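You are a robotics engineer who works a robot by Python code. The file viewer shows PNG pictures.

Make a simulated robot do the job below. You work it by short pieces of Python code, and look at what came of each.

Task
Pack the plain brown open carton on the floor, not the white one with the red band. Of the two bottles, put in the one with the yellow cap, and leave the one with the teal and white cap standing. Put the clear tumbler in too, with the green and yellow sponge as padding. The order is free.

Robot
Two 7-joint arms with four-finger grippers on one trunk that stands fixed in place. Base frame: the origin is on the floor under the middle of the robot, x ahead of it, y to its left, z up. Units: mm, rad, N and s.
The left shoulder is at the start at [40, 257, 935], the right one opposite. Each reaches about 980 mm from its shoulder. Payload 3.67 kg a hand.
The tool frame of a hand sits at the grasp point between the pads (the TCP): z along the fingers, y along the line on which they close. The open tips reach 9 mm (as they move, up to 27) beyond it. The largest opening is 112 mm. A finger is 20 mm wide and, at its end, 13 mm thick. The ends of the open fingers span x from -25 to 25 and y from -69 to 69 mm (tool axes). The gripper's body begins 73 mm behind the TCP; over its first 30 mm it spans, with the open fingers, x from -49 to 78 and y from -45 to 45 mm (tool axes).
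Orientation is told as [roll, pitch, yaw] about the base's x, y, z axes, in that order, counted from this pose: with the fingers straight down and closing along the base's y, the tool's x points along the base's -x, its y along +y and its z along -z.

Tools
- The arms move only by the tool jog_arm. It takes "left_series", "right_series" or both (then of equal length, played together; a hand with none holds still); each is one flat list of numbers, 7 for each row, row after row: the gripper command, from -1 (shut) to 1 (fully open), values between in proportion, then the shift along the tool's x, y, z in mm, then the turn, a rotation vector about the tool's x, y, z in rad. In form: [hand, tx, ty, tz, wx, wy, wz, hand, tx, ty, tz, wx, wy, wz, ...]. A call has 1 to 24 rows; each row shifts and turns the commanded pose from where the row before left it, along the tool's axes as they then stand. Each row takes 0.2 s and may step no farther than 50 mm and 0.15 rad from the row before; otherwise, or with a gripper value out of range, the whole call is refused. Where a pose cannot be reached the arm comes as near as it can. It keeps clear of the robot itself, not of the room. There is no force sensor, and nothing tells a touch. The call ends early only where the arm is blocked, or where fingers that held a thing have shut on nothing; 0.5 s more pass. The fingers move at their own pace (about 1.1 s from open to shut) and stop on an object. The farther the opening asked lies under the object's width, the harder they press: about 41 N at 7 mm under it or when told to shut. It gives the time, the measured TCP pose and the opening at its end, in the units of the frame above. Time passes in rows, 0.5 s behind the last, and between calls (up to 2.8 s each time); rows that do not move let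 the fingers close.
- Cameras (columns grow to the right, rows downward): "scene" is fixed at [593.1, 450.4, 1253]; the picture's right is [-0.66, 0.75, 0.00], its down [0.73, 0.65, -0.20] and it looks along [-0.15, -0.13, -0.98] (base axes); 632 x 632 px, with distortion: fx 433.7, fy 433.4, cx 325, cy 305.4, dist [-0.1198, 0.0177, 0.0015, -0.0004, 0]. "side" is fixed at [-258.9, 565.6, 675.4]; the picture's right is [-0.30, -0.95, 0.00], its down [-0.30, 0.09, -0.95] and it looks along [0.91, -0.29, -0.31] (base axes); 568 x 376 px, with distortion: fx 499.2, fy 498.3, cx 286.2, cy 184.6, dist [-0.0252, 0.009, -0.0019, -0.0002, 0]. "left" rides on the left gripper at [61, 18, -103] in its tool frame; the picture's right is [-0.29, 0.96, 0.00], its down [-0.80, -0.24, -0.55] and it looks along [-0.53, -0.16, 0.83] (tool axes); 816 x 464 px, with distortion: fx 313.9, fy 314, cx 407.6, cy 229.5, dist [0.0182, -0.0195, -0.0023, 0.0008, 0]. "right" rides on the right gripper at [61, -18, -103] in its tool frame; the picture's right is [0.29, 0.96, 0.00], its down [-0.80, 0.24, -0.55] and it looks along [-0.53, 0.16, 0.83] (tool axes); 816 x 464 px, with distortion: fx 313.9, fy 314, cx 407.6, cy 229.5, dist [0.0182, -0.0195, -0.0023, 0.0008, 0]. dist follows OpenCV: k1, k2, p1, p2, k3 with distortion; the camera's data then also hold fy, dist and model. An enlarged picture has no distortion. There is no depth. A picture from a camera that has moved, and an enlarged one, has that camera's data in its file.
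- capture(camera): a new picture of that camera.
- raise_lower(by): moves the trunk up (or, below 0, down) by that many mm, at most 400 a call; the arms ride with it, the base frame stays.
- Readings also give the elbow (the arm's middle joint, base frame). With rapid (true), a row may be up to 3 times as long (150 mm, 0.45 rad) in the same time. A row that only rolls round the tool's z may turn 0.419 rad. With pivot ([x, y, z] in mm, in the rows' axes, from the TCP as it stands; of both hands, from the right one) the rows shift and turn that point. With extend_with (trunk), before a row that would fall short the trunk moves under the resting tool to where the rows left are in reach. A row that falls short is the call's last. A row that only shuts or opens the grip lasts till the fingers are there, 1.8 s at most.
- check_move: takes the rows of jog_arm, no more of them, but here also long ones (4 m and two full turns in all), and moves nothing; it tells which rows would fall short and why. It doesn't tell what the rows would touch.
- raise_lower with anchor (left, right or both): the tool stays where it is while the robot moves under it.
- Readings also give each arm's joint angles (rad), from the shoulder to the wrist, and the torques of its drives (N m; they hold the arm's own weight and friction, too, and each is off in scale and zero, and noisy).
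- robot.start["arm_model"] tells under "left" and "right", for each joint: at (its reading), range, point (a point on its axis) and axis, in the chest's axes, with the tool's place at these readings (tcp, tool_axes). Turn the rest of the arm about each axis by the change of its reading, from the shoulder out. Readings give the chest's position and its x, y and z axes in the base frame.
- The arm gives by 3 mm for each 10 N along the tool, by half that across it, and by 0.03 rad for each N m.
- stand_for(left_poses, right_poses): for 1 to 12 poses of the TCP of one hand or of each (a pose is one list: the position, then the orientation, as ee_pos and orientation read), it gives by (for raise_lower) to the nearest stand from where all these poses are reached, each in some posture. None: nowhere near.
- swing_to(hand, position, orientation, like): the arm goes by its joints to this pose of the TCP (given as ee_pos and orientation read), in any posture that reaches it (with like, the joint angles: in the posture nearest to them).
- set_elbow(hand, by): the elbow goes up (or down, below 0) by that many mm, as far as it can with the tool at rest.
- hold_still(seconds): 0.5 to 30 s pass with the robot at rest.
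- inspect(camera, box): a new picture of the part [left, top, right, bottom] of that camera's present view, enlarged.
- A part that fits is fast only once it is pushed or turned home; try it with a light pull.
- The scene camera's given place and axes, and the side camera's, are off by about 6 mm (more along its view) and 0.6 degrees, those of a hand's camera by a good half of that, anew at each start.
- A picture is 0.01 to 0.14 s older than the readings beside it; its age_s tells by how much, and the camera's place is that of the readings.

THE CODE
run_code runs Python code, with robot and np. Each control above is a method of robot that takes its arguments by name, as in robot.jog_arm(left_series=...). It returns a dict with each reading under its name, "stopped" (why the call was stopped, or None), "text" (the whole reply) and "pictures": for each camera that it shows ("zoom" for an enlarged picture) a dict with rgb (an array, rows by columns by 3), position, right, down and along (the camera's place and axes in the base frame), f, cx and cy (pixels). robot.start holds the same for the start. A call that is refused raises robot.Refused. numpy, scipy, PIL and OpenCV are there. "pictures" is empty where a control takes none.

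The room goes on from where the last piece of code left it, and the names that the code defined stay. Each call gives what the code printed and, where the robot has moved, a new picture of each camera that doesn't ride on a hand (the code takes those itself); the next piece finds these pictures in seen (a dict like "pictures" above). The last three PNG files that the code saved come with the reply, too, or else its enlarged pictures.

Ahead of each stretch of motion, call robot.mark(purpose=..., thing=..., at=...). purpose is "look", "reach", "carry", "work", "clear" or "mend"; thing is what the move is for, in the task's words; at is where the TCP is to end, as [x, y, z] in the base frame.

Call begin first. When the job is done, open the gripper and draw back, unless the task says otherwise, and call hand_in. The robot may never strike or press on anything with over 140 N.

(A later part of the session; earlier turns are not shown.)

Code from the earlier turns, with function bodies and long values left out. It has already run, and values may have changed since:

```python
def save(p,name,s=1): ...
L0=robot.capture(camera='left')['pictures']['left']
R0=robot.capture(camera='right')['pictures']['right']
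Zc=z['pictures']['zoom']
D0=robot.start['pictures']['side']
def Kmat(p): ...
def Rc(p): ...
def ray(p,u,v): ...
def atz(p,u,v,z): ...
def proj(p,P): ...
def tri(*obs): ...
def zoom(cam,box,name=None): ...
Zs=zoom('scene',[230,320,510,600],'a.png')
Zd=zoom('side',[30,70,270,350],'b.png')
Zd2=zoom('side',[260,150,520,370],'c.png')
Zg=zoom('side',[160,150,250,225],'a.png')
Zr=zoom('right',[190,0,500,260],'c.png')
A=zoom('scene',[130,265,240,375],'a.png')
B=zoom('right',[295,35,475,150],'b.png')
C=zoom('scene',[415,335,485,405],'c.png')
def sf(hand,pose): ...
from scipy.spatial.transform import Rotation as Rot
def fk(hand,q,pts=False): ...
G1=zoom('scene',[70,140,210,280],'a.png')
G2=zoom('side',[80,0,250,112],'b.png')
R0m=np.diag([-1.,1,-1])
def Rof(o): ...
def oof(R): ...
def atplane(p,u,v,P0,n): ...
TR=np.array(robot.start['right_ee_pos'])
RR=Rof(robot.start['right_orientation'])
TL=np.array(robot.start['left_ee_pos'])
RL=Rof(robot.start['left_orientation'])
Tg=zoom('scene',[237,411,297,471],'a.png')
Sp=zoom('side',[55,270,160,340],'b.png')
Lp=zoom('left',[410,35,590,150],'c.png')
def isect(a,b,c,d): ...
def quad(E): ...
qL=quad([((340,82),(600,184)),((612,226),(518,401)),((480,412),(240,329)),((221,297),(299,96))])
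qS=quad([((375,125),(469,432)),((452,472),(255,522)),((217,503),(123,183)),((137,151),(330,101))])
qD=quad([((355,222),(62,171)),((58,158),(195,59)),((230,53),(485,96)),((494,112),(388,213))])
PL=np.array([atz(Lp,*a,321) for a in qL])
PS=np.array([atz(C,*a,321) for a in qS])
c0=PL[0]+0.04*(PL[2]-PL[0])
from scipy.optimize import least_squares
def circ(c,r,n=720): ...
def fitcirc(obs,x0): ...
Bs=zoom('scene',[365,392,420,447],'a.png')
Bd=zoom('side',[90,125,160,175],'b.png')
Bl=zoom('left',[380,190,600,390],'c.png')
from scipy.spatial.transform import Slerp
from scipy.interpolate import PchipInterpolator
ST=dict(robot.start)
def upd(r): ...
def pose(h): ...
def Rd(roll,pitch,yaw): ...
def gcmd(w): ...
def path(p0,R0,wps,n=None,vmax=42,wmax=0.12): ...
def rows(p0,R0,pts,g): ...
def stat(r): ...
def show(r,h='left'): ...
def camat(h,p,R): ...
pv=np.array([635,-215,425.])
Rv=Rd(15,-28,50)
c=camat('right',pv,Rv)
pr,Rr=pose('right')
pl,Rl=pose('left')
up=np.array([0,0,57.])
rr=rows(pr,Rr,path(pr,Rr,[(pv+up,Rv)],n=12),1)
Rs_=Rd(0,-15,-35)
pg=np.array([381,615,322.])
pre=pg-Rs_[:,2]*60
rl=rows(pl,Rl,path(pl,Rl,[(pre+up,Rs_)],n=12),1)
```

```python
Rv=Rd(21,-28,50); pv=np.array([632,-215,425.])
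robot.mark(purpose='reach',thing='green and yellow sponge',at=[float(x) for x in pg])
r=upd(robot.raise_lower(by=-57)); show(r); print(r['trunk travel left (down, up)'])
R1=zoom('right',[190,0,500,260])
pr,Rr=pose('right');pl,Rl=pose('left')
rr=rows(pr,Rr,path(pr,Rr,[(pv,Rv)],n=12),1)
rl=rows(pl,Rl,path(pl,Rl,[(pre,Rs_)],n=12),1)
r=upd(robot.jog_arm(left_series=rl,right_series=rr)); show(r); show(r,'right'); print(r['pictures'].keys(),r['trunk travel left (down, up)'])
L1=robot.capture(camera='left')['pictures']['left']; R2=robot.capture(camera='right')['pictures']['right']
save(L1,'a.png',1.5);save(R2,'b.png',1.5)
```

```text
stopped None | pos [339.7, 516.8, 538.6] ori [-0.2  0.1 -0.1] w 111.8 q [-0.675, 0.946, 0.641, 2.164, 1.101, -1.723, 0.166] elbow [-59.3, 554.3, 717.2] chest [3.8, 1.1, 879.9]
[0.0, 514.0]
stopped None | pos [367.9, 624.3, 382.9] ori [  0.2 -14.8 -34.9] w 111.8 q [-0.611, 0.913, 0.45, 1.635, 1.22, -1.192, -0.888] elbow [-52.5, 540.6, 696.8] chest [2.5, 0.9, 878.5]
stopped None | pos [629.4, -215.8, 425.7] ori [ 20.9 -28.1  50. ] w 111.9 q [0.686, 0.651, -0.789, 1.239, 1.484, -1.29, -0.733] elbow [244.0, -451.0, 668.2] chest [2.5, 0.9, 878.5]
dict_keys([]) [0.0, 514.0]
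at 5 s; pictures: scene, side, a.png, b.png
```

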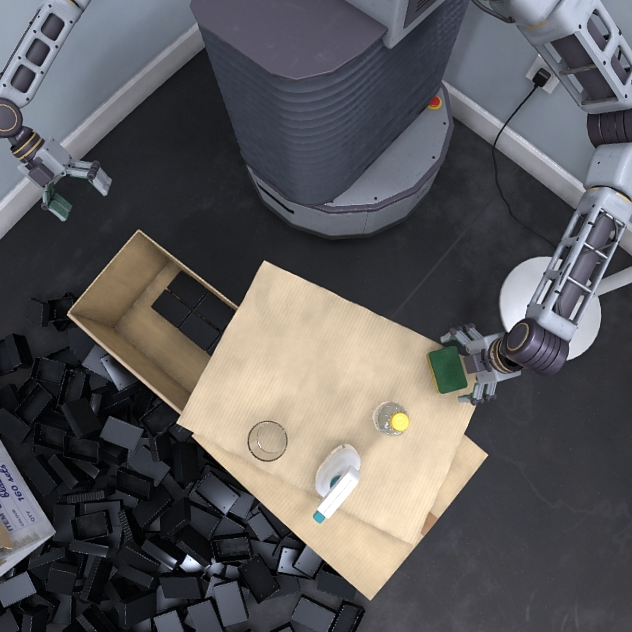

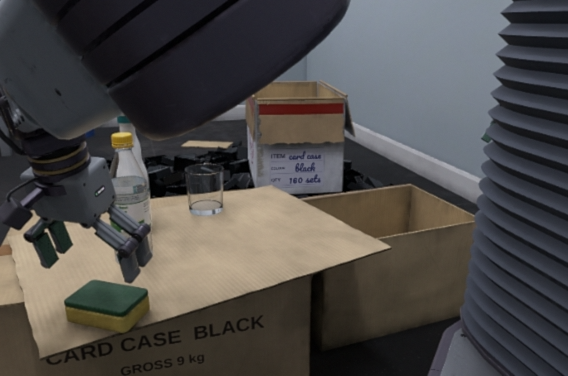

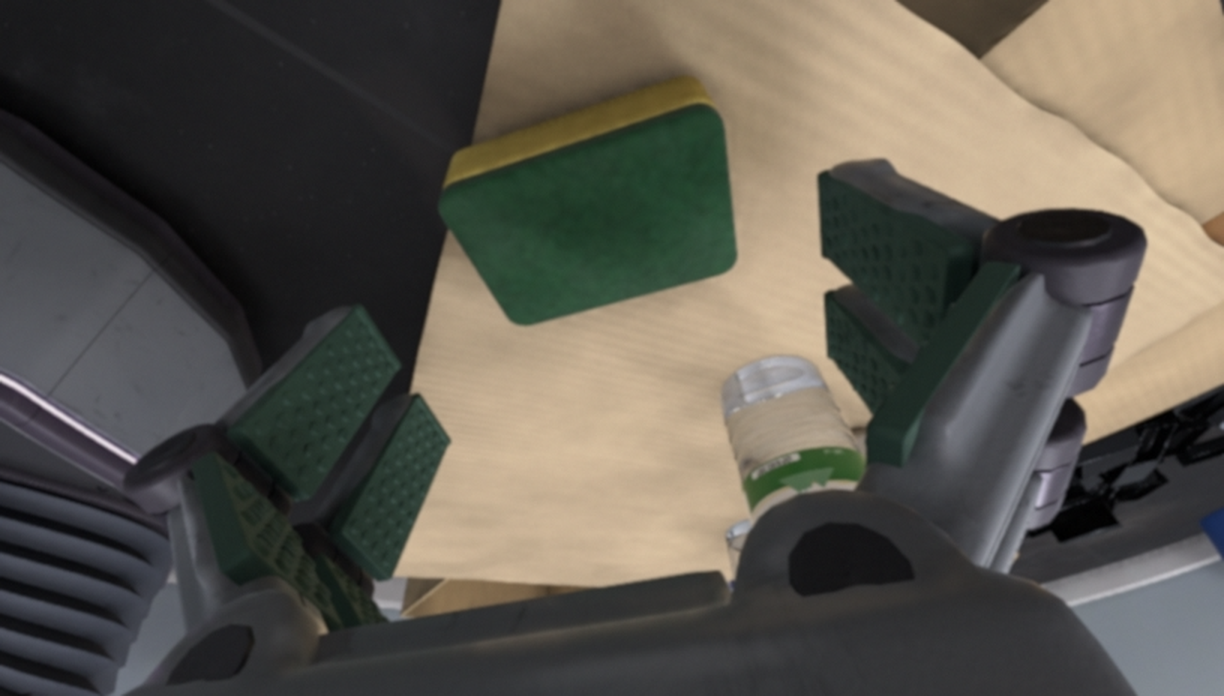

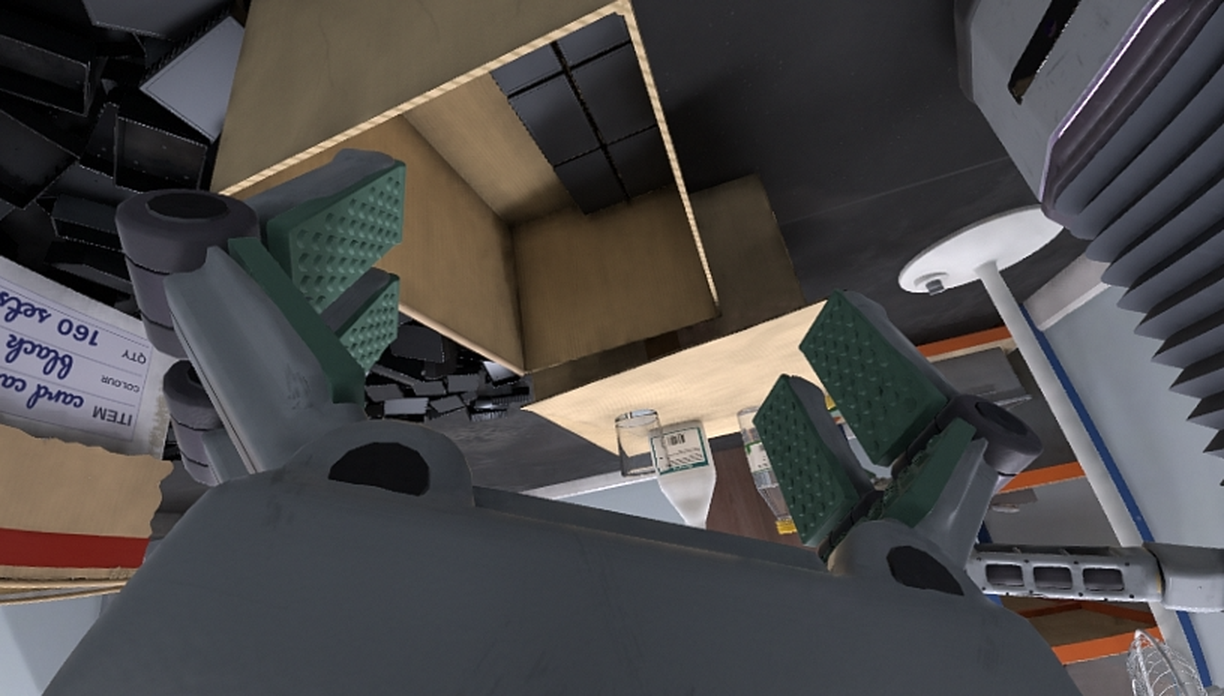

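```python
pl,Rl=pose('left')
for uv in [(820,174),(822,256),(826,294),(829,356),(361,307),(400,365),(417,395),(451,439)]:
    P=atplane(L1,(uv[0]+.5)/1.5-.5,(uv[1]+.5)/1.5-.5,pl+Rl[:,2]*8,Rl[:,2]); print((Rl.T@(P-pl)).round(1))
q1=[(p+.5)/1.5-.5 for p in quad([((455,182),(692,104)),((722,122),(737,255)),((722,273),(532,324)),((508,315),(443,215))])]
for a,b in zip(qL,q1): print(tri((Lp,*a),(L1,*b)),atz(L1,*b,321))
P=np.array([atz(L1,*b,321) for b in q1]); print(P.mean(0),Rl.T@(P.mean(0)-pl))
R3=zoom('right',[300,0,520,150],'a.png'); R4=zoom('right',[320,130,560,330],'b.png'); Sc=zoom('scene',[60,220,270,430],'c.png')
```

```text
[21.7 54.7  8. ]
[ 1.5 54.2  8. ]
[-9.6 54.7  8. ]
[-30.1  54.6   8. ]
[ 21.9 -62.7   8. ]
[  2.3 -62.9   8. ]
[ -9.  -63.9   8. ]
[-28.4 -62.8   8. ]
(array([323.9, 594.3, 321.7]), [3.0, 3.0]) [320.958 594.212 321.   ]
(array([380.3, 672.6, 316.5]), [2.7, 2.7]) [375.403 672.193 321.   ]
(array([433.9, 633.9, 320.2]), [1.8, 1.8]) [431.23  633.563 321.   ]
(array([378.4, 556.3, 322.1]), [2.2, 2.2]) [376.593 555.36  321.   ]
[376.046 613.832 321.   ] [ 3.606 -4.115 63.068]
at 5 s; pictures: a.png, b.png, c.png
```

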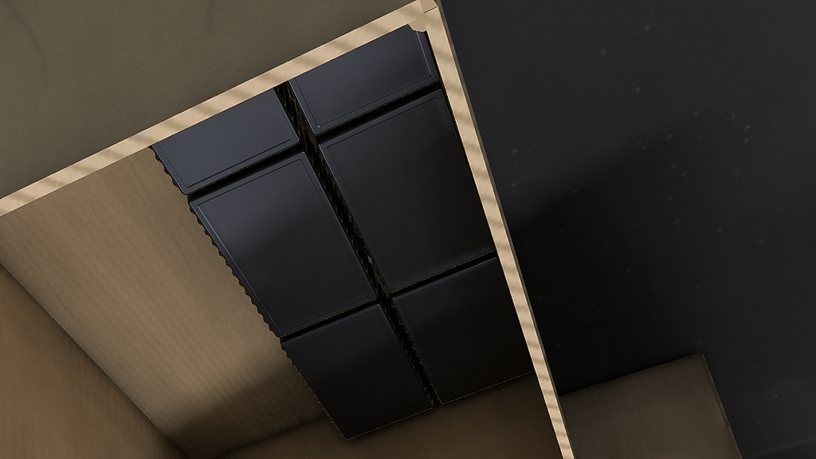

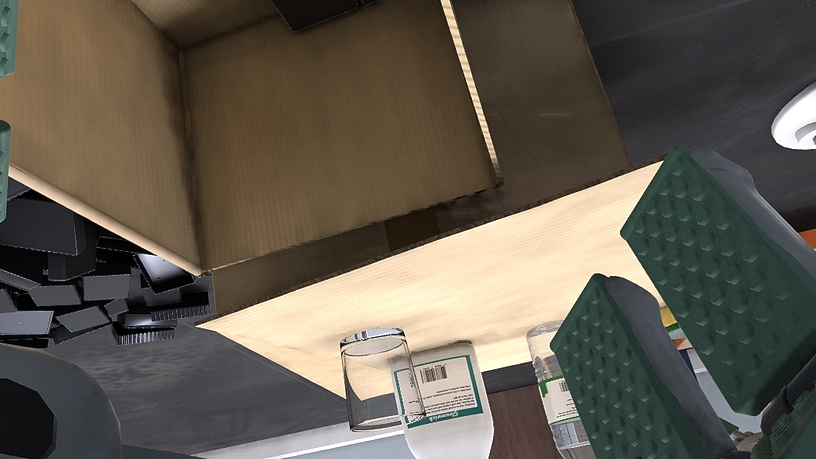

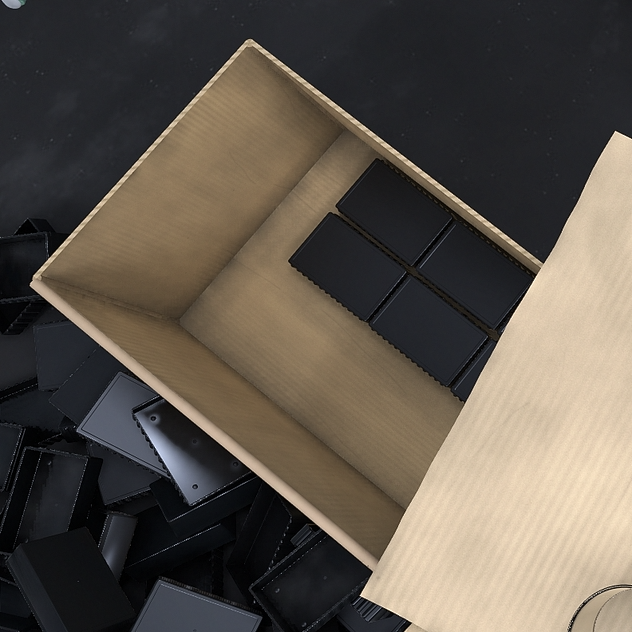

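```python
h15=lambda u,v:((u+.5)/1.5-.5,(v+.5)/1.5-.5)
OB={}
for i in range(4): OB['sp%d'%i]=[('left',Lp,qL[i]),('left',L1,q1[i]),('scene',C,qS[i]),('side',Sp,qD[i])]
OB['bd_nr']=[('scene',Zc,(595,116)),('side',Zd2,(285,165))]
OB['bd_fr']=[('scene',Zc,(373,518)),('side',Zd2,(82,60)),('right',R0,h15(682,398)),('right',R4,(195,326)),('left',Bl,(98,421))]
OB['bd_nl']=[('scene',Zs,(564,103)),('side',D0,(40,358))]
OB['ct_nr']=[('scene',Sc,(248,38)),('side',Zd2,(440,119)),('right',Zr,(167,28))]
OB['ct_fr']=[('scene',Sc,(29,283)),('side',Zd2,(319,57))]
OB['ct_fl']=[('right',Zr,(592,433)),('right',R4,(198,277))]
OB['j1']=[('scene',A,(368,258)),('right',B,(305,202)),('right',R3,(310,144))]
OB['j2']=[('scene',A,(528,385)),('right',B,(517,255)),('right',R3,(386,297))]
OB['c_fl']=[('right',B,(684,429)),('right',R3,(346,439))]
OB['c_f2']=[('right',B,(488,388)),('right',R3,(279,341)),('scene',A,(440,489))]
OB['c_f1']=[('right',B,(286,341)),('right',R3,(187,198)),('scene',A,(280,360))]
OB['fl_fl']=[('right',Zr,(572,325)),('right',R4,(183,49))]
OB['fl_fr']=[('right',Zr,(291,271)),('scene',Sc,(179,321))]
OB['cap']=[('scene',Bs,(403,340)),('side',Bd,(260,72))]
FL=[((820,174),(25,1)),((822,256),(5,1)),((826,294),(-5,1)),((829,356),(-25,1)),((361,307),(25,-1)),((400,365),(5,-1)),((417,395),(-5,-1)),((451,439),(-25,-1))]
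FR=[((405,164),(25,-1)),((402,242),(5,-1)),((399,277),(-5,-1)),((397,337),(-25,-1)),((837,291),(25,1)),((799,347),(5,1)),((785,376),(-5,1)),((753,419),(-25,1))]
CN=['scene','side','left','right']
def corr(p,x):
    c=dict(p); R=Rc(p); U,_,V=np.linalg.svd(R); R=U@V
    c['position']=np.array(p['position'],float)+R.T@x[:3]
    R=Rot.from_rotvec(x[3:6]).as_matrix()@R
    c['right'],c['down'],c['along']=R; return c
names=list(OB)
X0=np.r_[np.zeros(24),57,8,np.concatenate([tri(*[(p,*uv) for _,p,uv in OB[n]])[0] for n in names])]
def rres(c,uv,P):
    o,r=ray(c,*uv); d=P-o; e=d-r*(d@r); return e
def res(X):
    out=[]
    for i,n in enumerate(CN):
        s=1 if i<2 else .55
        out+=list(X[6*i:6*i+3]/(np.array([4,4,7])*s))+list(X[6*i+3:6*i+6]/(0.007*s))
    for j,n in enumerate(names):
        P=X[26+3*j:29+3*j]
        for cn,p,uv in OB[n]:
            i=CN.index(cn); out+=list(rres(corr(p,X[6*i:6*i+6]),uv,P)/(0.7 if n[:2] in('sp','ca') else 1.5))
        if n[:3]=='fl_': out.append((P[2]-4)/2)
    for F,i,p,T,Q in((FL,2,L0,TL,RL),(FR,3,R0,TR,RR)):
        for uv,(x,sg) in F: out+=list(rres(corr(p,X[6*i:6*i+6]),h15(*uv),T+Q@np.array([x,sg*X[24],X[25]]))/0.6)
    out+=[(X[24]-57)/0.7,(X[25]-8.3)/0.7]
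    return np.array(out)
s=least_squares(res,X0,x_scale='jac',loss='soft_l1'); X=s.x
CAL={n:X[6*i:6*i+6] for i,n in enumerate(CN)}
print(CAL,X[24:26],np.sqrt(np.mean(s.fun**2)),np.abs(s.fun).max())
PT={n:X[26+3*j:29+3*j] for j,n in enumerate(names)}
for n in names: print(n,PT[n].round(1))
print(np.mean([PT['sp%d'%i] for i in range(4)],0))
cc=lambda cam,p:corr(p,CAL[cam])
P=np.array([atz(cc('left',L1),*b,PT['sp0'][2]) for b in q1]); print(P.mean(0),Rl.T@(P.mean(0)-pl))
zr=PT['ct_nr'][2]
print('inner rim',[atz(cc('right',R3),*uv,zr).round(1) for uv in[(426,32),(496,257),(560,458)]],[atz(cc('right',R4),*uv,zr).round(1) for uv in[(440,0),(494,170)]])
print('inner rim S',[atz(cc('scene',A),*uv,zr).round(1) for uv in[(277,0),(616,262)]])
```

```text
{'scene': array([ 4.494,  0.351, -8.567, -0.006,  0.003, -0.005]), 'side': array([ 2.292,  2.781, -7.036, -0.   , -0.002, -0.   ]), 'left': array([ 2.562, -2.899,  2.312, -0.009, -0.002,  0.005]), 'right': array([ 0.416,  1.958, -5.308, -0.003, -0.   , -0.002])} [57.075  8.441] 0.47951737896900376 2.6466549698688118
sp0 [322.6 597.6 319.9]
sp1 [376.6 675.3 319. ]
sp2 [430.3 638.3 318.6]
sp3 [376.6 561.  319.1]
bd_nr [452.6 139.2 287.6]
bd_fr [858.1 246.4 288.3]
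bd_nl [302.5 697.6 287.4]
ct_nr [ 599.5 -180.5  243.4]
ct_fr [ 875.1 -159.5  246.4]
ct_fl [846.4 236.8 247.8]
j1 [664.9   0.1  33.2]
j2 [657.7 109.9  32.5]
c_fl [719.  225.   30.4]
c_f2 [727.  114.2  33.9]
c_f1 [734.    4.1  33.3]
fl_fl [836.  231.6   4.2]
fl_fr [ 867.6 -155.7    4.5]
cap [542.3 579.2 504.9]
[376.541 618.081 319.168]
[376.019 618.549 319.876] [ 6.524 -0.263 63.469]
inner rim [array([ 601.9, -171. ,  243.4]), array([597.3, -97.6, 243.4]), array([589.8,  14.8, 243.4])] [array([591.6, -26. , 243.4]), array([576.7, 189.7, 243.4])]
inner rim S [array([596.1, -35.4, 243.4]), array([582.7, 160.7, 243.4])]
at 5 s; pictures: none, as the robot has not moved
```

```python
def move(wps,g,n=None,tail=None,h='left',**kw):
    p,R=pose(h); pts=path(p,R,[(np.array(a,float),b) for a,b in wps],n=n,**kw)
    rw=rows(p,R,pts,g)
    for t in (tail or []): rw+=[float(t),0,0,0,0,0,0]
    print(stat(rw))
    r=upd(robot.jog_arm(**{h+'_series':rw})); show(r,h); return r
pg=np.array([376.5,618.2,320])
robot.mark(purpose='reach',thing='green and yellow sponge',at=pg.tolist())
move([(pg,Rs_)],1,n=5,tail=[gcmd(90),gcmd(90)])
L2=robot.capture(camera='left')['pictures']['left']; save(L2,'a.png',1.5)
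zoom('side',[20,230,190,345],'b.png');
```

```text
(7, np.float64(21.3), np.float64(0.002))
stopped None | pos [378.1, 617.9, 319.4] ori [ -0.2 -15.4 -34.8] w 91.0 q [-0.466, 0.881, 0.271, 1.484, 1.192, -1.101, -0.944] elbow [-28.7, 534.2, 672.7] chest [2.5, 0.7, 878.5]
at 7 s; pictures: scene, side, a.png, b.png
```

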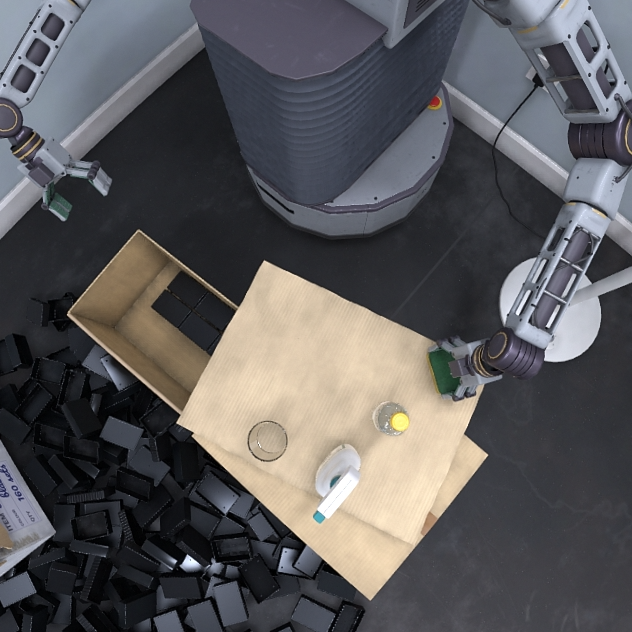

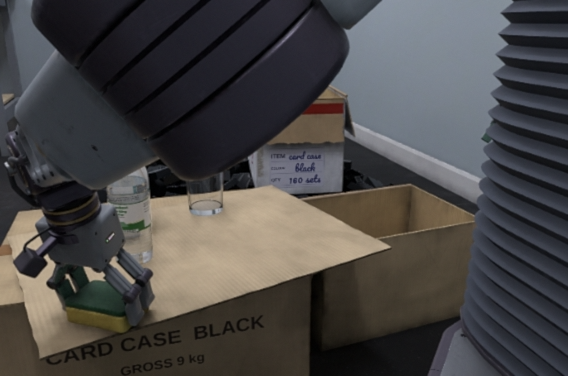

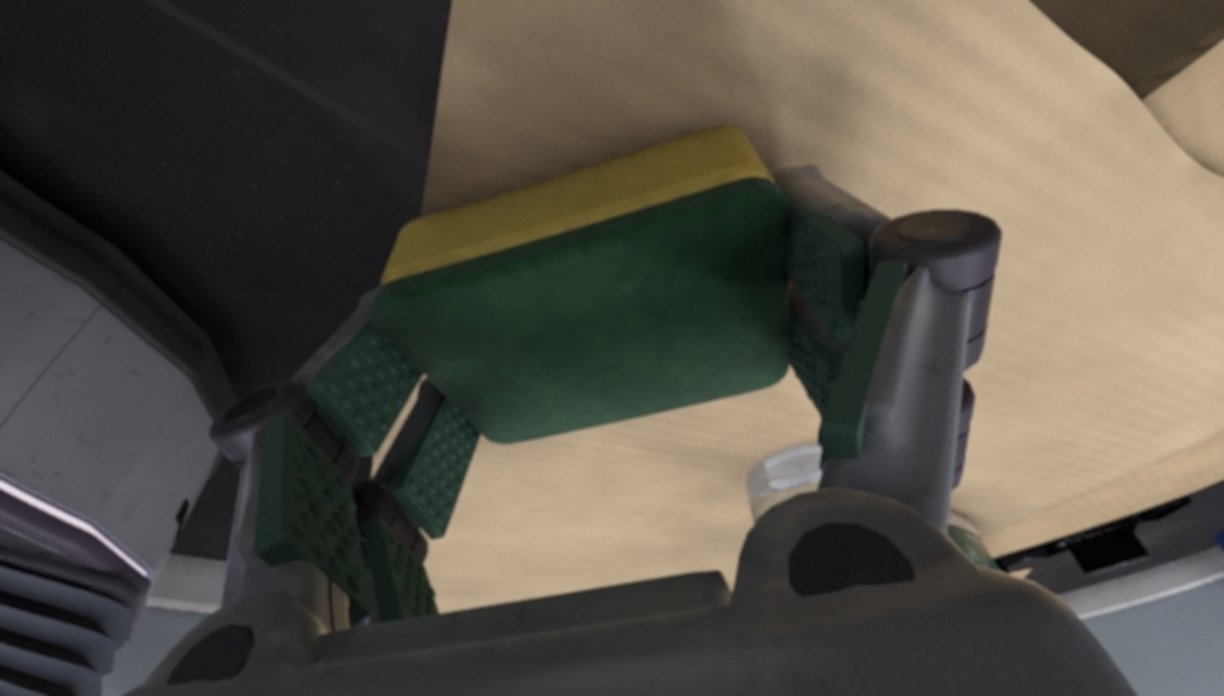

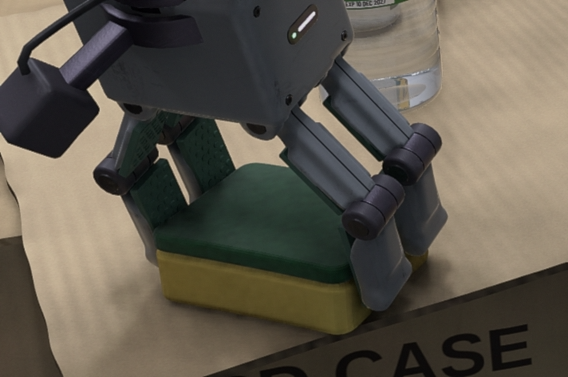

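```python
Rc_=Rd(0,-15,4)
wps=[(np.array([380,605,360.]),Rd(0,-15,-33)),(np.array([415,470,385.]),Rd(0,-15,-22)),(np.array([595,135,365.]),Rd(0,-15,2)),(np.array([632,98,300.]),Rc_)]
p,R=pose('left'); rw=rows(p,R,path(p,R,wps),gcmd(90)); print(stat(rw))
ext=rows(wps[-1][0],Rc_,[(np.array([640,100,220.]),Rc_),(np.array([641,108,180.]),Rc_),(np.array([641,108,172.]),Rc_)],gcmd(90))
t=robot.check_move(left_series=rw+ext)['text'];print(t)
if 'every row' in robot.check_move(left_series=rw)['text']:
    robot.mark(purpose='carry',thing='green and yellow sponge',at=[641,108,170])
    move(wps,gcmd(90))
    L3=robot.capture(camera='left')['pictures']['left']; save(L3,'a.png',1.5)
    R5=zoom('right',[330,110,600,330],'b.png')
```

```text
(19, np.float64(44.6), np.float64(0.052))
every row is in reach
(19, np.float64(44.6), np.float64(0.052))
stopped None | pos [627.2, 98.0, 294.2] ori [  0.2 -15.2   3.5] w 90.4 q [0.424, 0.07, -0.548, 1.161, 0.131, -1.271, 0.557] elbow [210.4, 259.8, 571.5] chest [3.1, -1.1, 879.3]
at 12 s; pictures: scene, side, a.png, b.png
```

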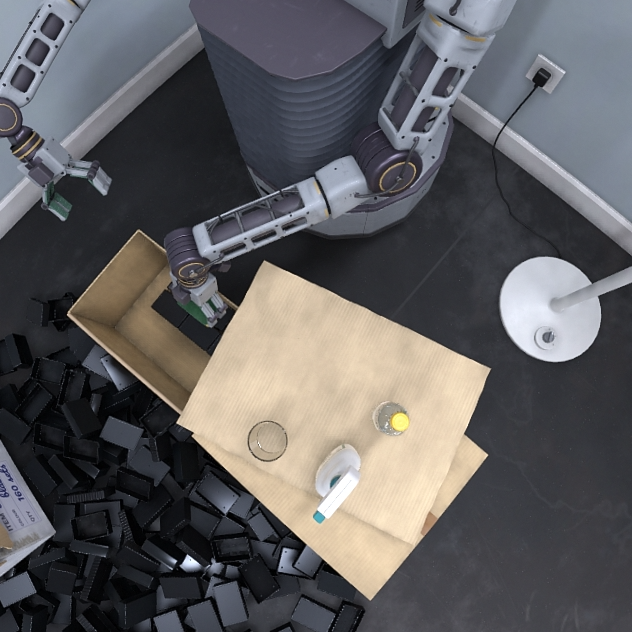

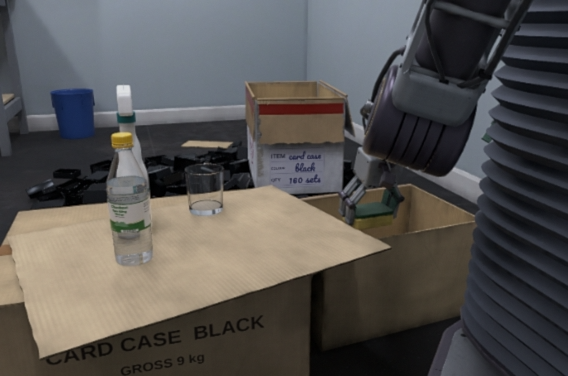

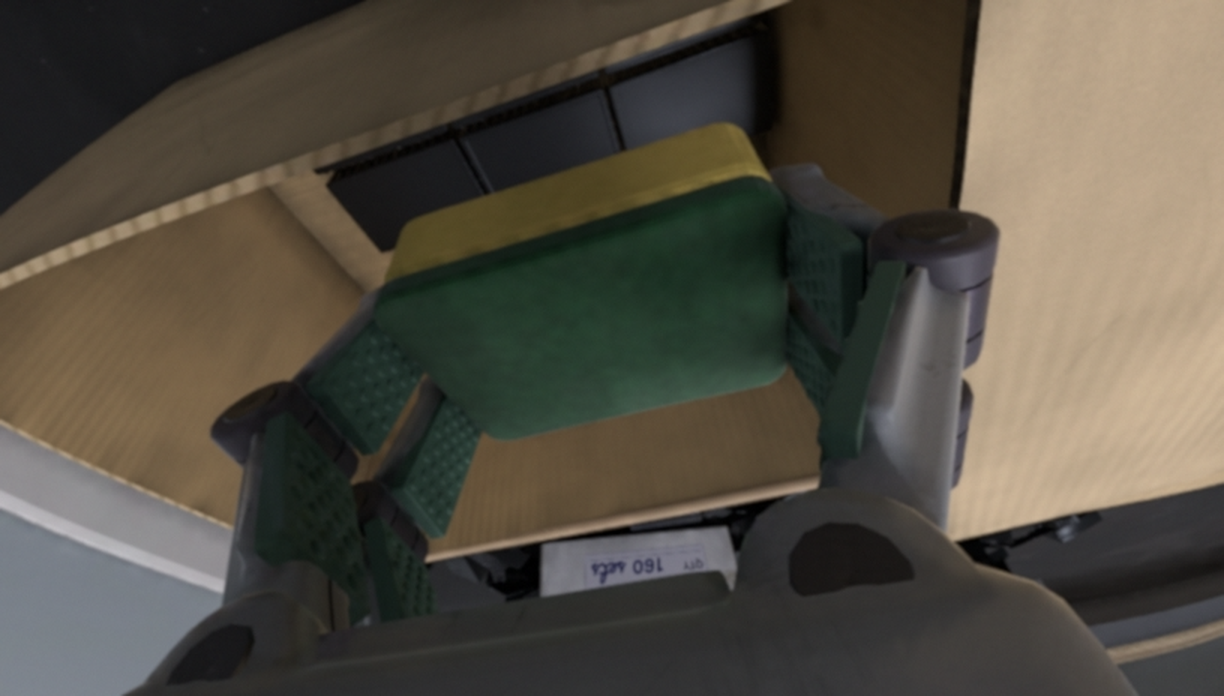

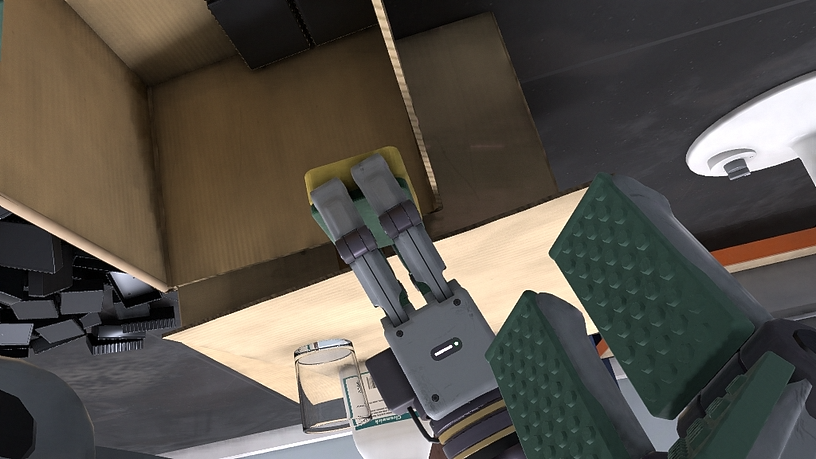

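```python
l3=cc('left',L3)
for z in (243,247):
    print('rim',[atz(l3,*h15(*uv),z).round(1) for uv in [(0,288),(318,169),(560,84),(790,3)]])
print('board',[atz(l3,*h15(*uv),287.5).round(1) for uv in [(979,10),(961,208),(949,530)]])
print('junction',[atz(l3,*h15(*uv),33).round(1) for uv in [(456,132),(604,79)]], tri((l3,*h15(604,79)),(cc('right',R3),386,297)),tri((l3,*h15(456,132)),(cc('right',R3),310,144)))
pl,Rl=pose('left'); r5=cc('right',R5)
for nm,uv,y in [('body near',(456,279),-44),('body far',(381,321),-44),('tip near',(380,153),-55),('tip far',(311,193),-55),('gap',(347,175),-55),('box',(366,359),-22),('sponge near',(396,145),-45),('sponge far',(305,171),-45)]:
    P=atplane(r5,*uv,pl+Rl[:,1]*y,Rl[:,1]); print(nm,(Rl.T@(P-pl)).round(1),P.round(1))
for th,x in ((15,641),(17,645),(19,649)):
  for z in (172,168,164,160,156):
    print(th,x,z,robot.check_move(left_series=rows(pl,Rl,[(np.array([x,100,220.]),Rd(0,-th,4)),(np.array([x,110,z]),Rd(0,-th,4))],gcmd(90)))['text'][:130])
```

```text
rim [array([598.1, -96.3, 243. ]), array([589.8,  29.6, 243. ]), array([584.9, 100.6, 243. ]), array([580.9, 157.4, 243. ])]
rim [array([596.4, -89.8, 247. ]), array([588.4,  32.2, 247. ]), array([583.5, 100.9, 247. ]), array([579.8, 156. , 247. ])]
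board [array([575.6, 172.5, 287.5]), array([614.9, 181.8, 287.5]), array([838.6, 245.8, 287.5])]
junction [array([665.8,   1.1,  33. ]), array([657.4, 109.4,  33. ])] (array([656.8, 109.3,  33.6]), [0.5, 0.5]) (array([665.5,   0.9,  32.5]), [0.5, 0.5])
body near [ 24.6 -44.  -78.3] [585.7  51.2 363.2]
body far [-25.9 -44.  -78.4] [634.3  54.1 376.5]
tip near [ 25.6 -55.   14.4] [609.7  41.9 273.4]
tip far [-24.9 -55.   15. ] [658.5  44.9 286.1]
gap [  0.8 -55.   12.9] [633.2  43.3 281.4]
box [-46.7 -22.  -88.4] [650.5  77.1 391.7]
sponge near [ 37.8 -45.   19.1] [598.5  51.2 265.8]
sponge far [-21.8 -45.   37.5] [660.8  55.1 263.6]
15 641 172 every row is in reach
15 641 168 every row is in reach
15 641 164 every row is in reach
15 641 160 left hand would fall short: row 2 (row 2: the arm is stretched; short by 4.0 mm and 0.0 rad; no clear posture reaches the last pos
15 641 156 left hand would fall short: row 2 (row 2: the arm is stretched; short by 8.0 mm and 0.0 rad; no clear posture reaches the last pos
17 645 172 every row is in reach
17 645 168 every row is in reach
17 645 164 every row is in reach
17 645 160 every row is in reach
17 645 156 left hand would fall short: row 2 (row 2: the arm is stretched; short by 6.0 mm and 0.0 rad; no clear posture reaches the last pos
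19 649 172 every row is in reach
19 649 168 every row is in reach
19 649 164 every row is in reach
19 649 160 every row is in reach
19 649 156 left hand would fall short: row 2 (row 2: the arm is stretched; short by 6.0 mm and 0.0 rad; no clear posture reaches the last pos
at 12 s; pictures: scene, side
```

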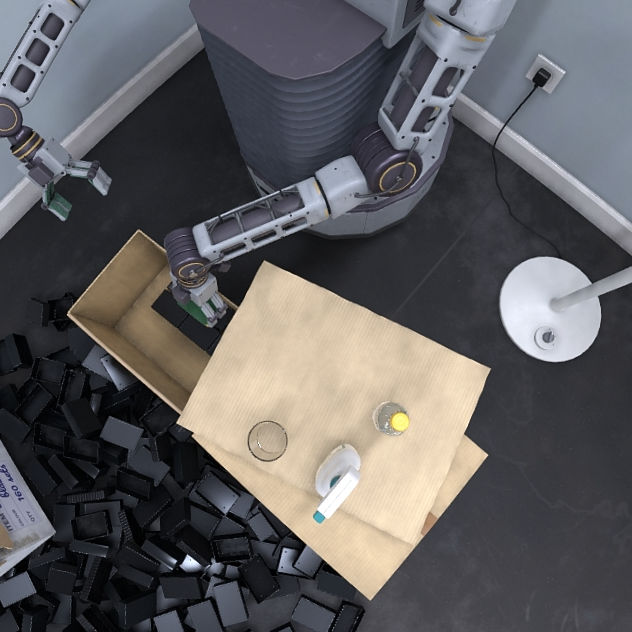

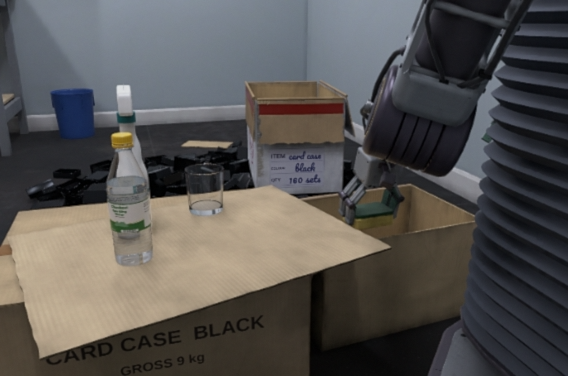

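```python
robot.mark(purpose='carry',thing='green and yellow sponge',at=[641,110,167])
move([([638,100,225],Rc_),([641,110,167],Rc_)],gcmd(90),n=9)
print(ST['left_joint torques'])
L4=robot.capture(camera='left')['pictures']['left']; save(L4,'a.png',1.5)
R6=zoom('right',[340,80,560,260],'b.png'); zoom('side',[320,170,440,260],'c.png');
```

```text
(9, np.float64(18.5), np.float64(0.002))
stopped None | pos [642.4, 108.4, 169.2] ori [  0.3 -15.    4.1] w 90.4 q [0.653, -0.101, -0.534, 0.391, 0.133, -0.792, 0.508] elbow [275.0, 203.4, 619.6] chest [3.3, -1.2, 879.3]
[23.14, -3.18, 0.6, 9.67, -0.21, 0.15, -0.07]
at 14 s; pictures: scene, side, a.png, b.png, c.png
```

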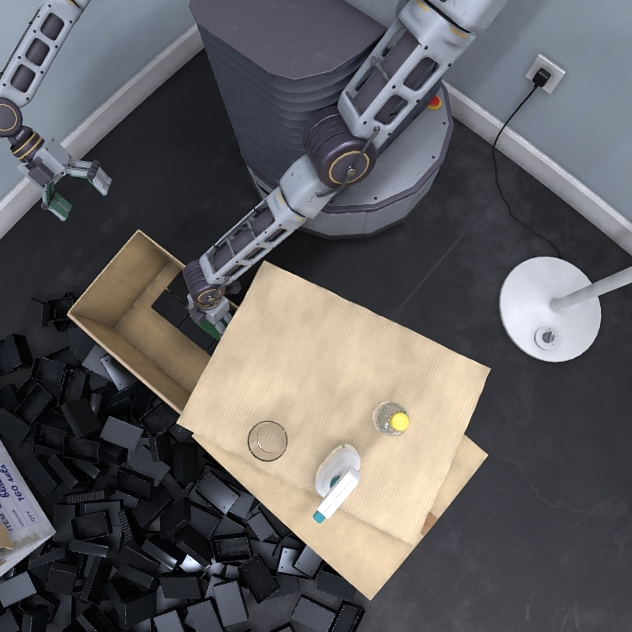

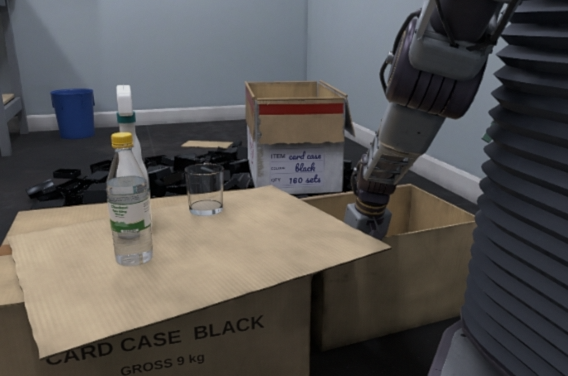

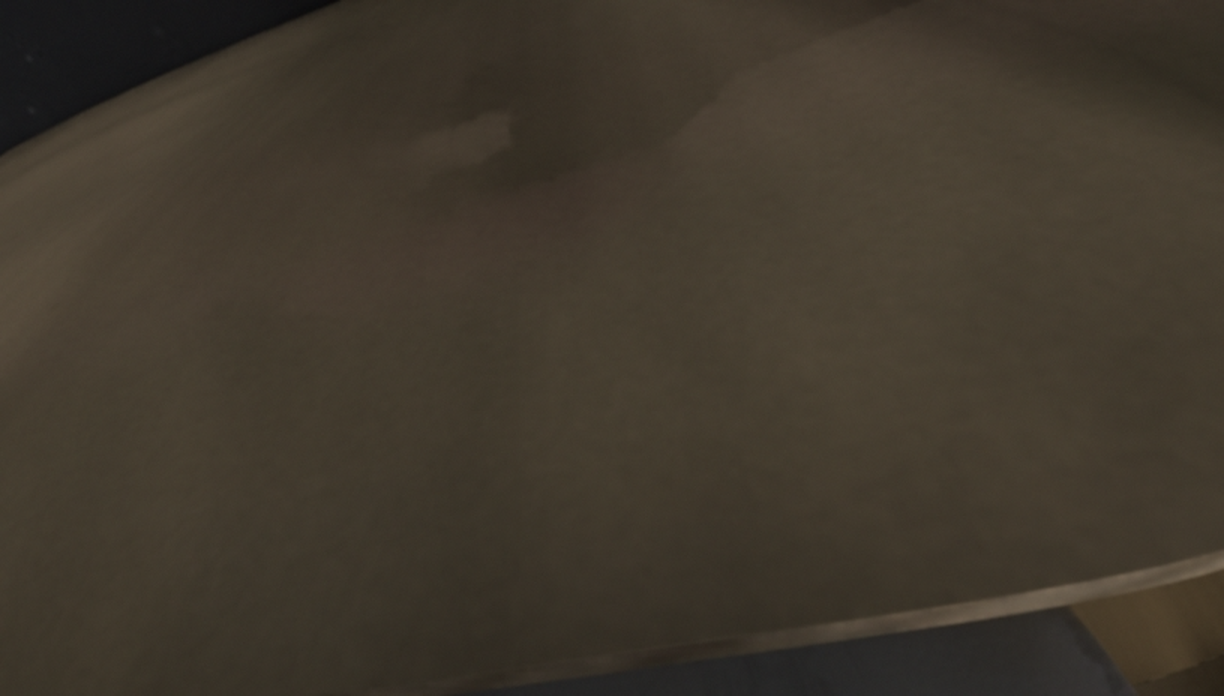

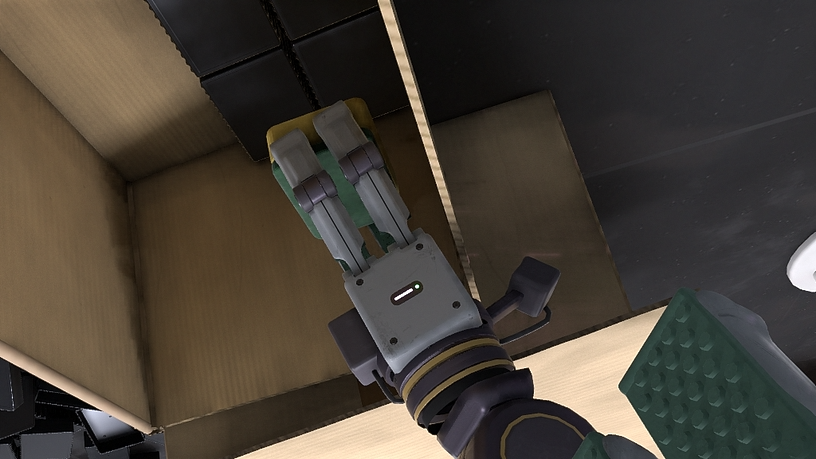

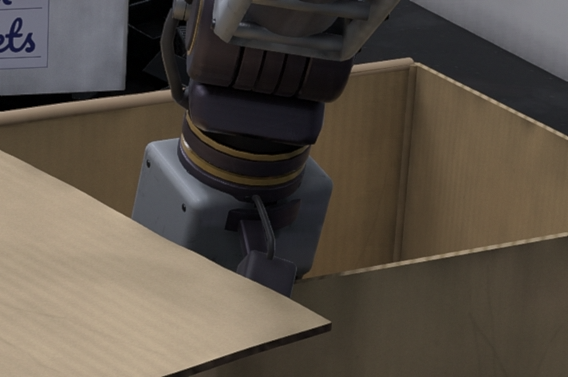

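```python
robot.mark(purpose='clear',thing='green and yellow sponge',at=[642,108,169])
r=upd(robot.jog_arm(left_series=[gcmd(103),0,0,0,0,0,0])); show(r)
R7=zoom('right',[360,40,480,150],'a.png')
R8=zoom('right',[390,260,460,330],'b.png')
```

```text
stopped None | pos [641.8, 111.0, 171.4] ori [  0.3 -14.9   4.1] w 103.2 q [0.641, -0.093, -0.536, 0.421, 0.131, -0.806, 0.51] elbow [270.8, 207.4, 617.6] chest [3.3, -1.2, 879.3]
at 16 s; pictures: scene, side, a.png, b.png
```

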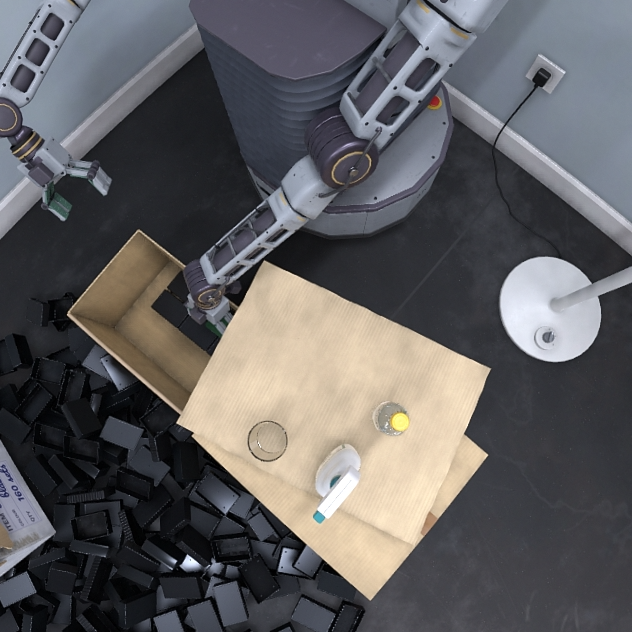

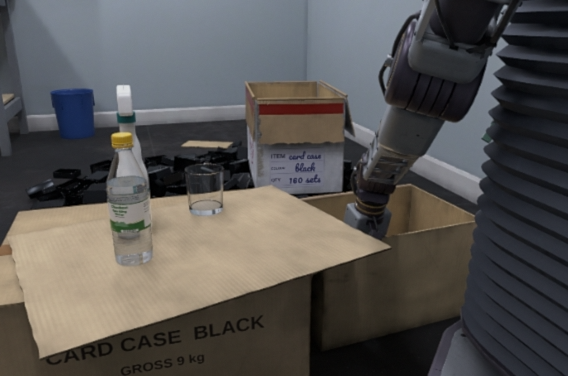

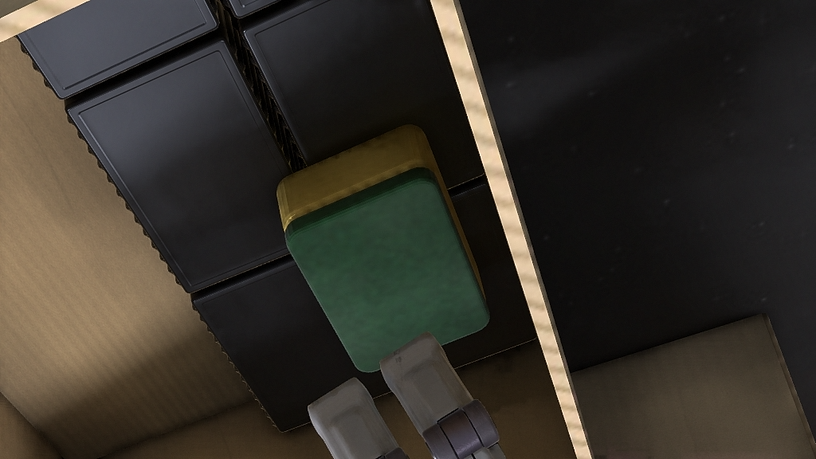

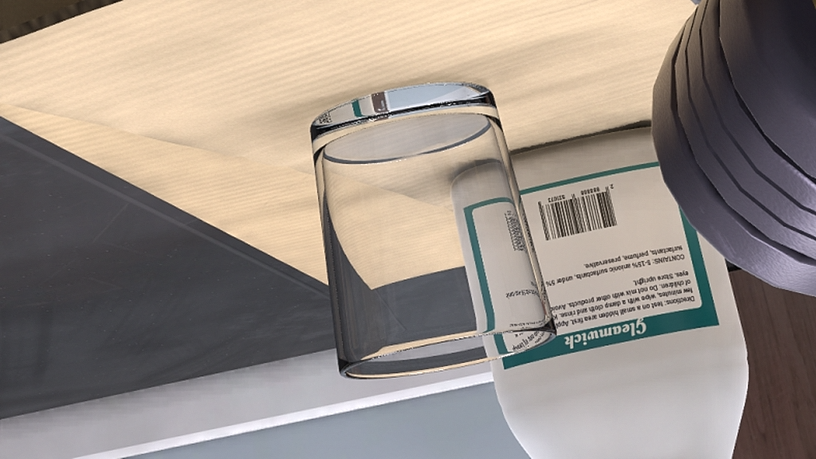

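```python
r7=cc('right',R7)
q7=quad([((298,229),(420,179)),((436,187),(489,313)),((478,329),(368,372)),((354,364),(288,245))])
P=np.array([atz(r7,*b,65) for b in q7]); print(P.round(1),P.mean(0)); SPG=P.mean(0)
rimobs=[(cc('scene',Tg),[(117,316),(325,99),(531,310),(322,530)]),(cc('side',Zg),[(182,98),(377,93),(280,68),(280,126)]),(cc('right',R8),[(339,371),(557,331),(450,370)]),(cc('left',Bl),[(194,405),(306,400),(250,436),(250,368)])]
print(fitcirc(rimobs,[737,429,382,40]))
print('base',fitcirc([(cc('side',Zg),[(207,303),(374,298),(292,334)]),(cc('right',R8),[(310,128),(494,97),(400,88)]),(cc('scene',Tg),[(548,262),(500,148)]),(cc('left',Bl),[(246,274)])],[737,429,288,36]))
zs=cc('scene',Zs); zd=cc('side',Zd)
print('spray head',tri((zs,277,315),(zd,178,21)), 'body',[atz(zs,*uv,400).round() for uv in [(192,345),(205,295),(245,268),(287,300),(215,380)]], 'nozzle',atz(zs,195,430,550))
Rt=Rd(0,-16,4)
```

```text
[[671.7  69.5  65. ]
 [608.7  65.   65. ]
 [599.  157.6  65. ]
 [663.9 163.4  65. ]] [635.836 113.874  65.   ]
(array([734.883, 426.276, 381.577,  40.141]), array([ 0.5, -0.4, -0.8, -0.1,  0.5, -0.3, -0.3,  1.9, -0.3,  0.2,  1.8,
        0.1, -0.3,  0.1,  0.3]))
base (array([734.839, 426.721, 290.608,  35.142]), array([ 0.3,  0.3,  2.6, -0.1,  1.4, -1. , -0.6, -0.8, -1.1]))
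spray head (array([646.8, 565.6, 568. ]), [3.1, 3.1]) body [array([730., 548., 400.]), array([690., 528., 400.]), array([648., 540., 400.]), array([644., 587., 400.]), array([738., 582., 400.])] nozzle [748.106 571.707 550.   ]
at 16 s; pictures: none, as the robot has not moved
```

```python
tg=np.array([733,426.3,387.]); tpre=tg-Rc_[:,2]*45
wps=[(np.array([641,98,225.]),Rc_),(np.array([641,100,325.]),Rc_),(np.array([685,275,440.]),Rc_),(tpre,Rc_)]
p,R=pose('left'); rw=rows(p,R,path(p,R,wps),gcmd(103)); t=robot.check_move(left_series=rw)['text'];print(t)
if 'every row' in t:
    robot.mark(purpose='reach',thing='clear tumbler',at=tg.tolist())
    move(wps,gcmd(103))
    L5=robot.capture(camera='left')['pictures']['left']; save(L5,'a.png',1.5)
    R9=zoom('right',[380,260,480,350],'b.png')
```

```text
every row is in reach
(16, np.float64(45.5), np.float64(0.003))
stopped None | pos [720.9, 425.3, 428.1] ori [ -0.4 -14.7   4.2] w 103.2 q [0.656, 0.419, -0.22, 1.03, 0.463, -1.388, 0.035] elbow [265.4, 393.2, 641.9] chest [3.1, 0.5, 879.6]
at 20 s; pictures: scene, side, a.png, b.png
```

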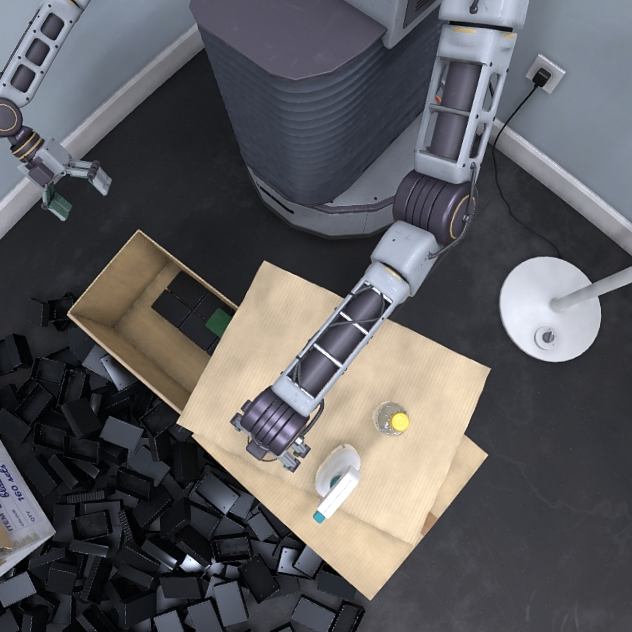

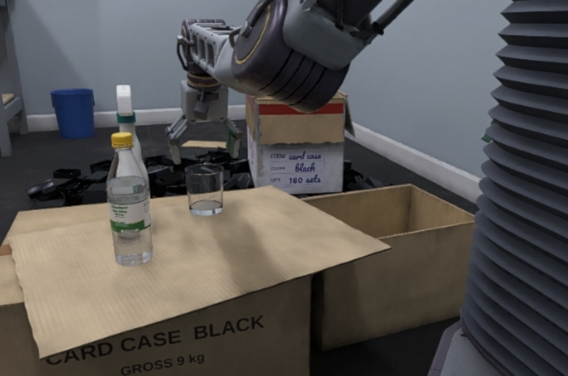

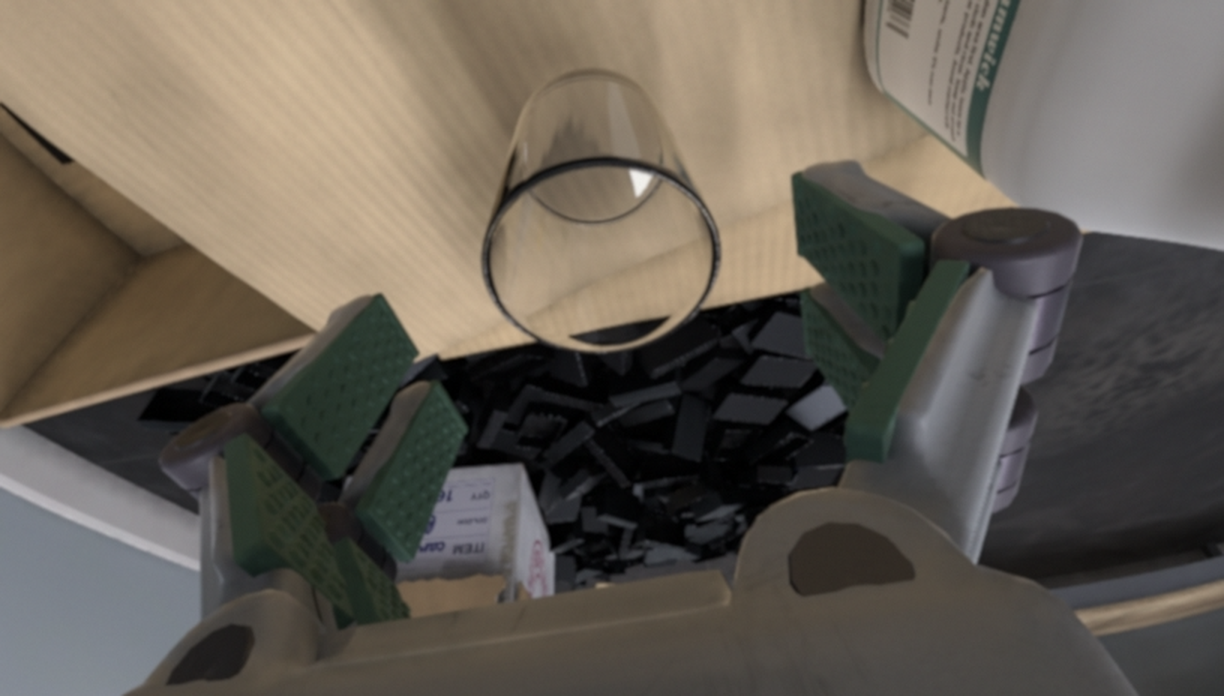

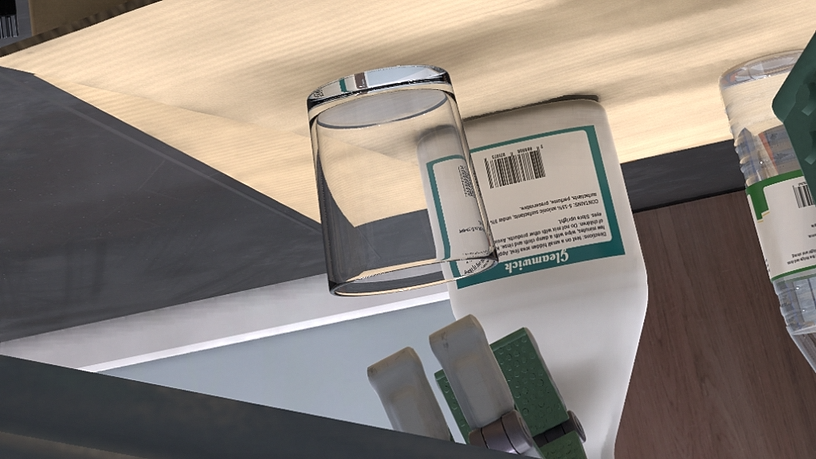

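```python
l5=cc('left',L5)
pts=[h15(*uv) for uv in [(481,262),(600,156),(721,252),(600,353),(507,192),(690,184),(690,319),(518,330)]]
print(fitcirc([(l5,pts)]+rimobs[1:3],[735,426,381,40]))
Q=np.array([atz(l5,*uv,381) for uv in pts]); s=least_squares(lambda x:np.linalg.norm(Q[:,:2]-x[:2],axis=1)-x[2],[735,426,40]); print(s.x,s.fun.round(1))
pl,Rl=pose('left'); r9=cc('right',R9)
for nm,uv,y in [('tip near',(473,312),-58),('tip far',(365,368),-58),('gap',(420,341),-58)]:
    P=atplane(r9,*uv,pl+Rl[:,1]*y,Rl[:,1]); print(nm,(Rl.T@(P-pl)).round(1),P.round(1))
```

```text
(array([734.099, 426.355, 381.387,  40.052]), array([-0.5,  0. , -1. , -0.2,  0.5, -0.1, -0.4,  0.2,  0.6, -0.5,  0.1,
        1.5,  0.6, -0.2,  2. ]))
[734.153 425.96   39.966] [-0.7  0.  -0.5  0.1  0.4  0.3  0.1  0.3]
tip near [ 26.3 -58.   12.6] [702.9 365.7 409.6]
tip far [-26.1 -58.   13. ] [753.5 369.4 422.6]
gap [  0.4 -58.   12.3] [727.7 367.6 416.5]
at 20 s; pictures: none, as the robot has not moved
```

```python
tg=np.array([732.6,426,387.]); GT=gcmd(74.5)
robot.mark(purpose='reach',thing='clear tumbler',at=tg.tolist())
move([(tg,Rc_)],[gcmd(103),gcmd(103),gcmd(98),gcmd(94)],n=4,tail=[gcmd(94),GT,GT])
L6=robot.capture(camera='left')['pictures']['left']; save(L6,'a.png',1.5)
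R10=zoom('right',[380,260,480,350],'b.png'); D10=zoom('side',[160,130,250,225],'c.png')
```

```text
(7, np.float64(14.2), np.float64(0.003))
stopped None | pos [734.0, 427.3, 386.0] ori [  0.2 -15.1   4.1] w 77.6 q [0.703, 0.377, -0.241, 0.857, 0.442, -1.262, -0.002] elbow [274.6, 379.9, 649.9] chest [3.2, 0.5, 879.6]
at 23 s; pictures: scene, side, a.png, b.png, c.png
```

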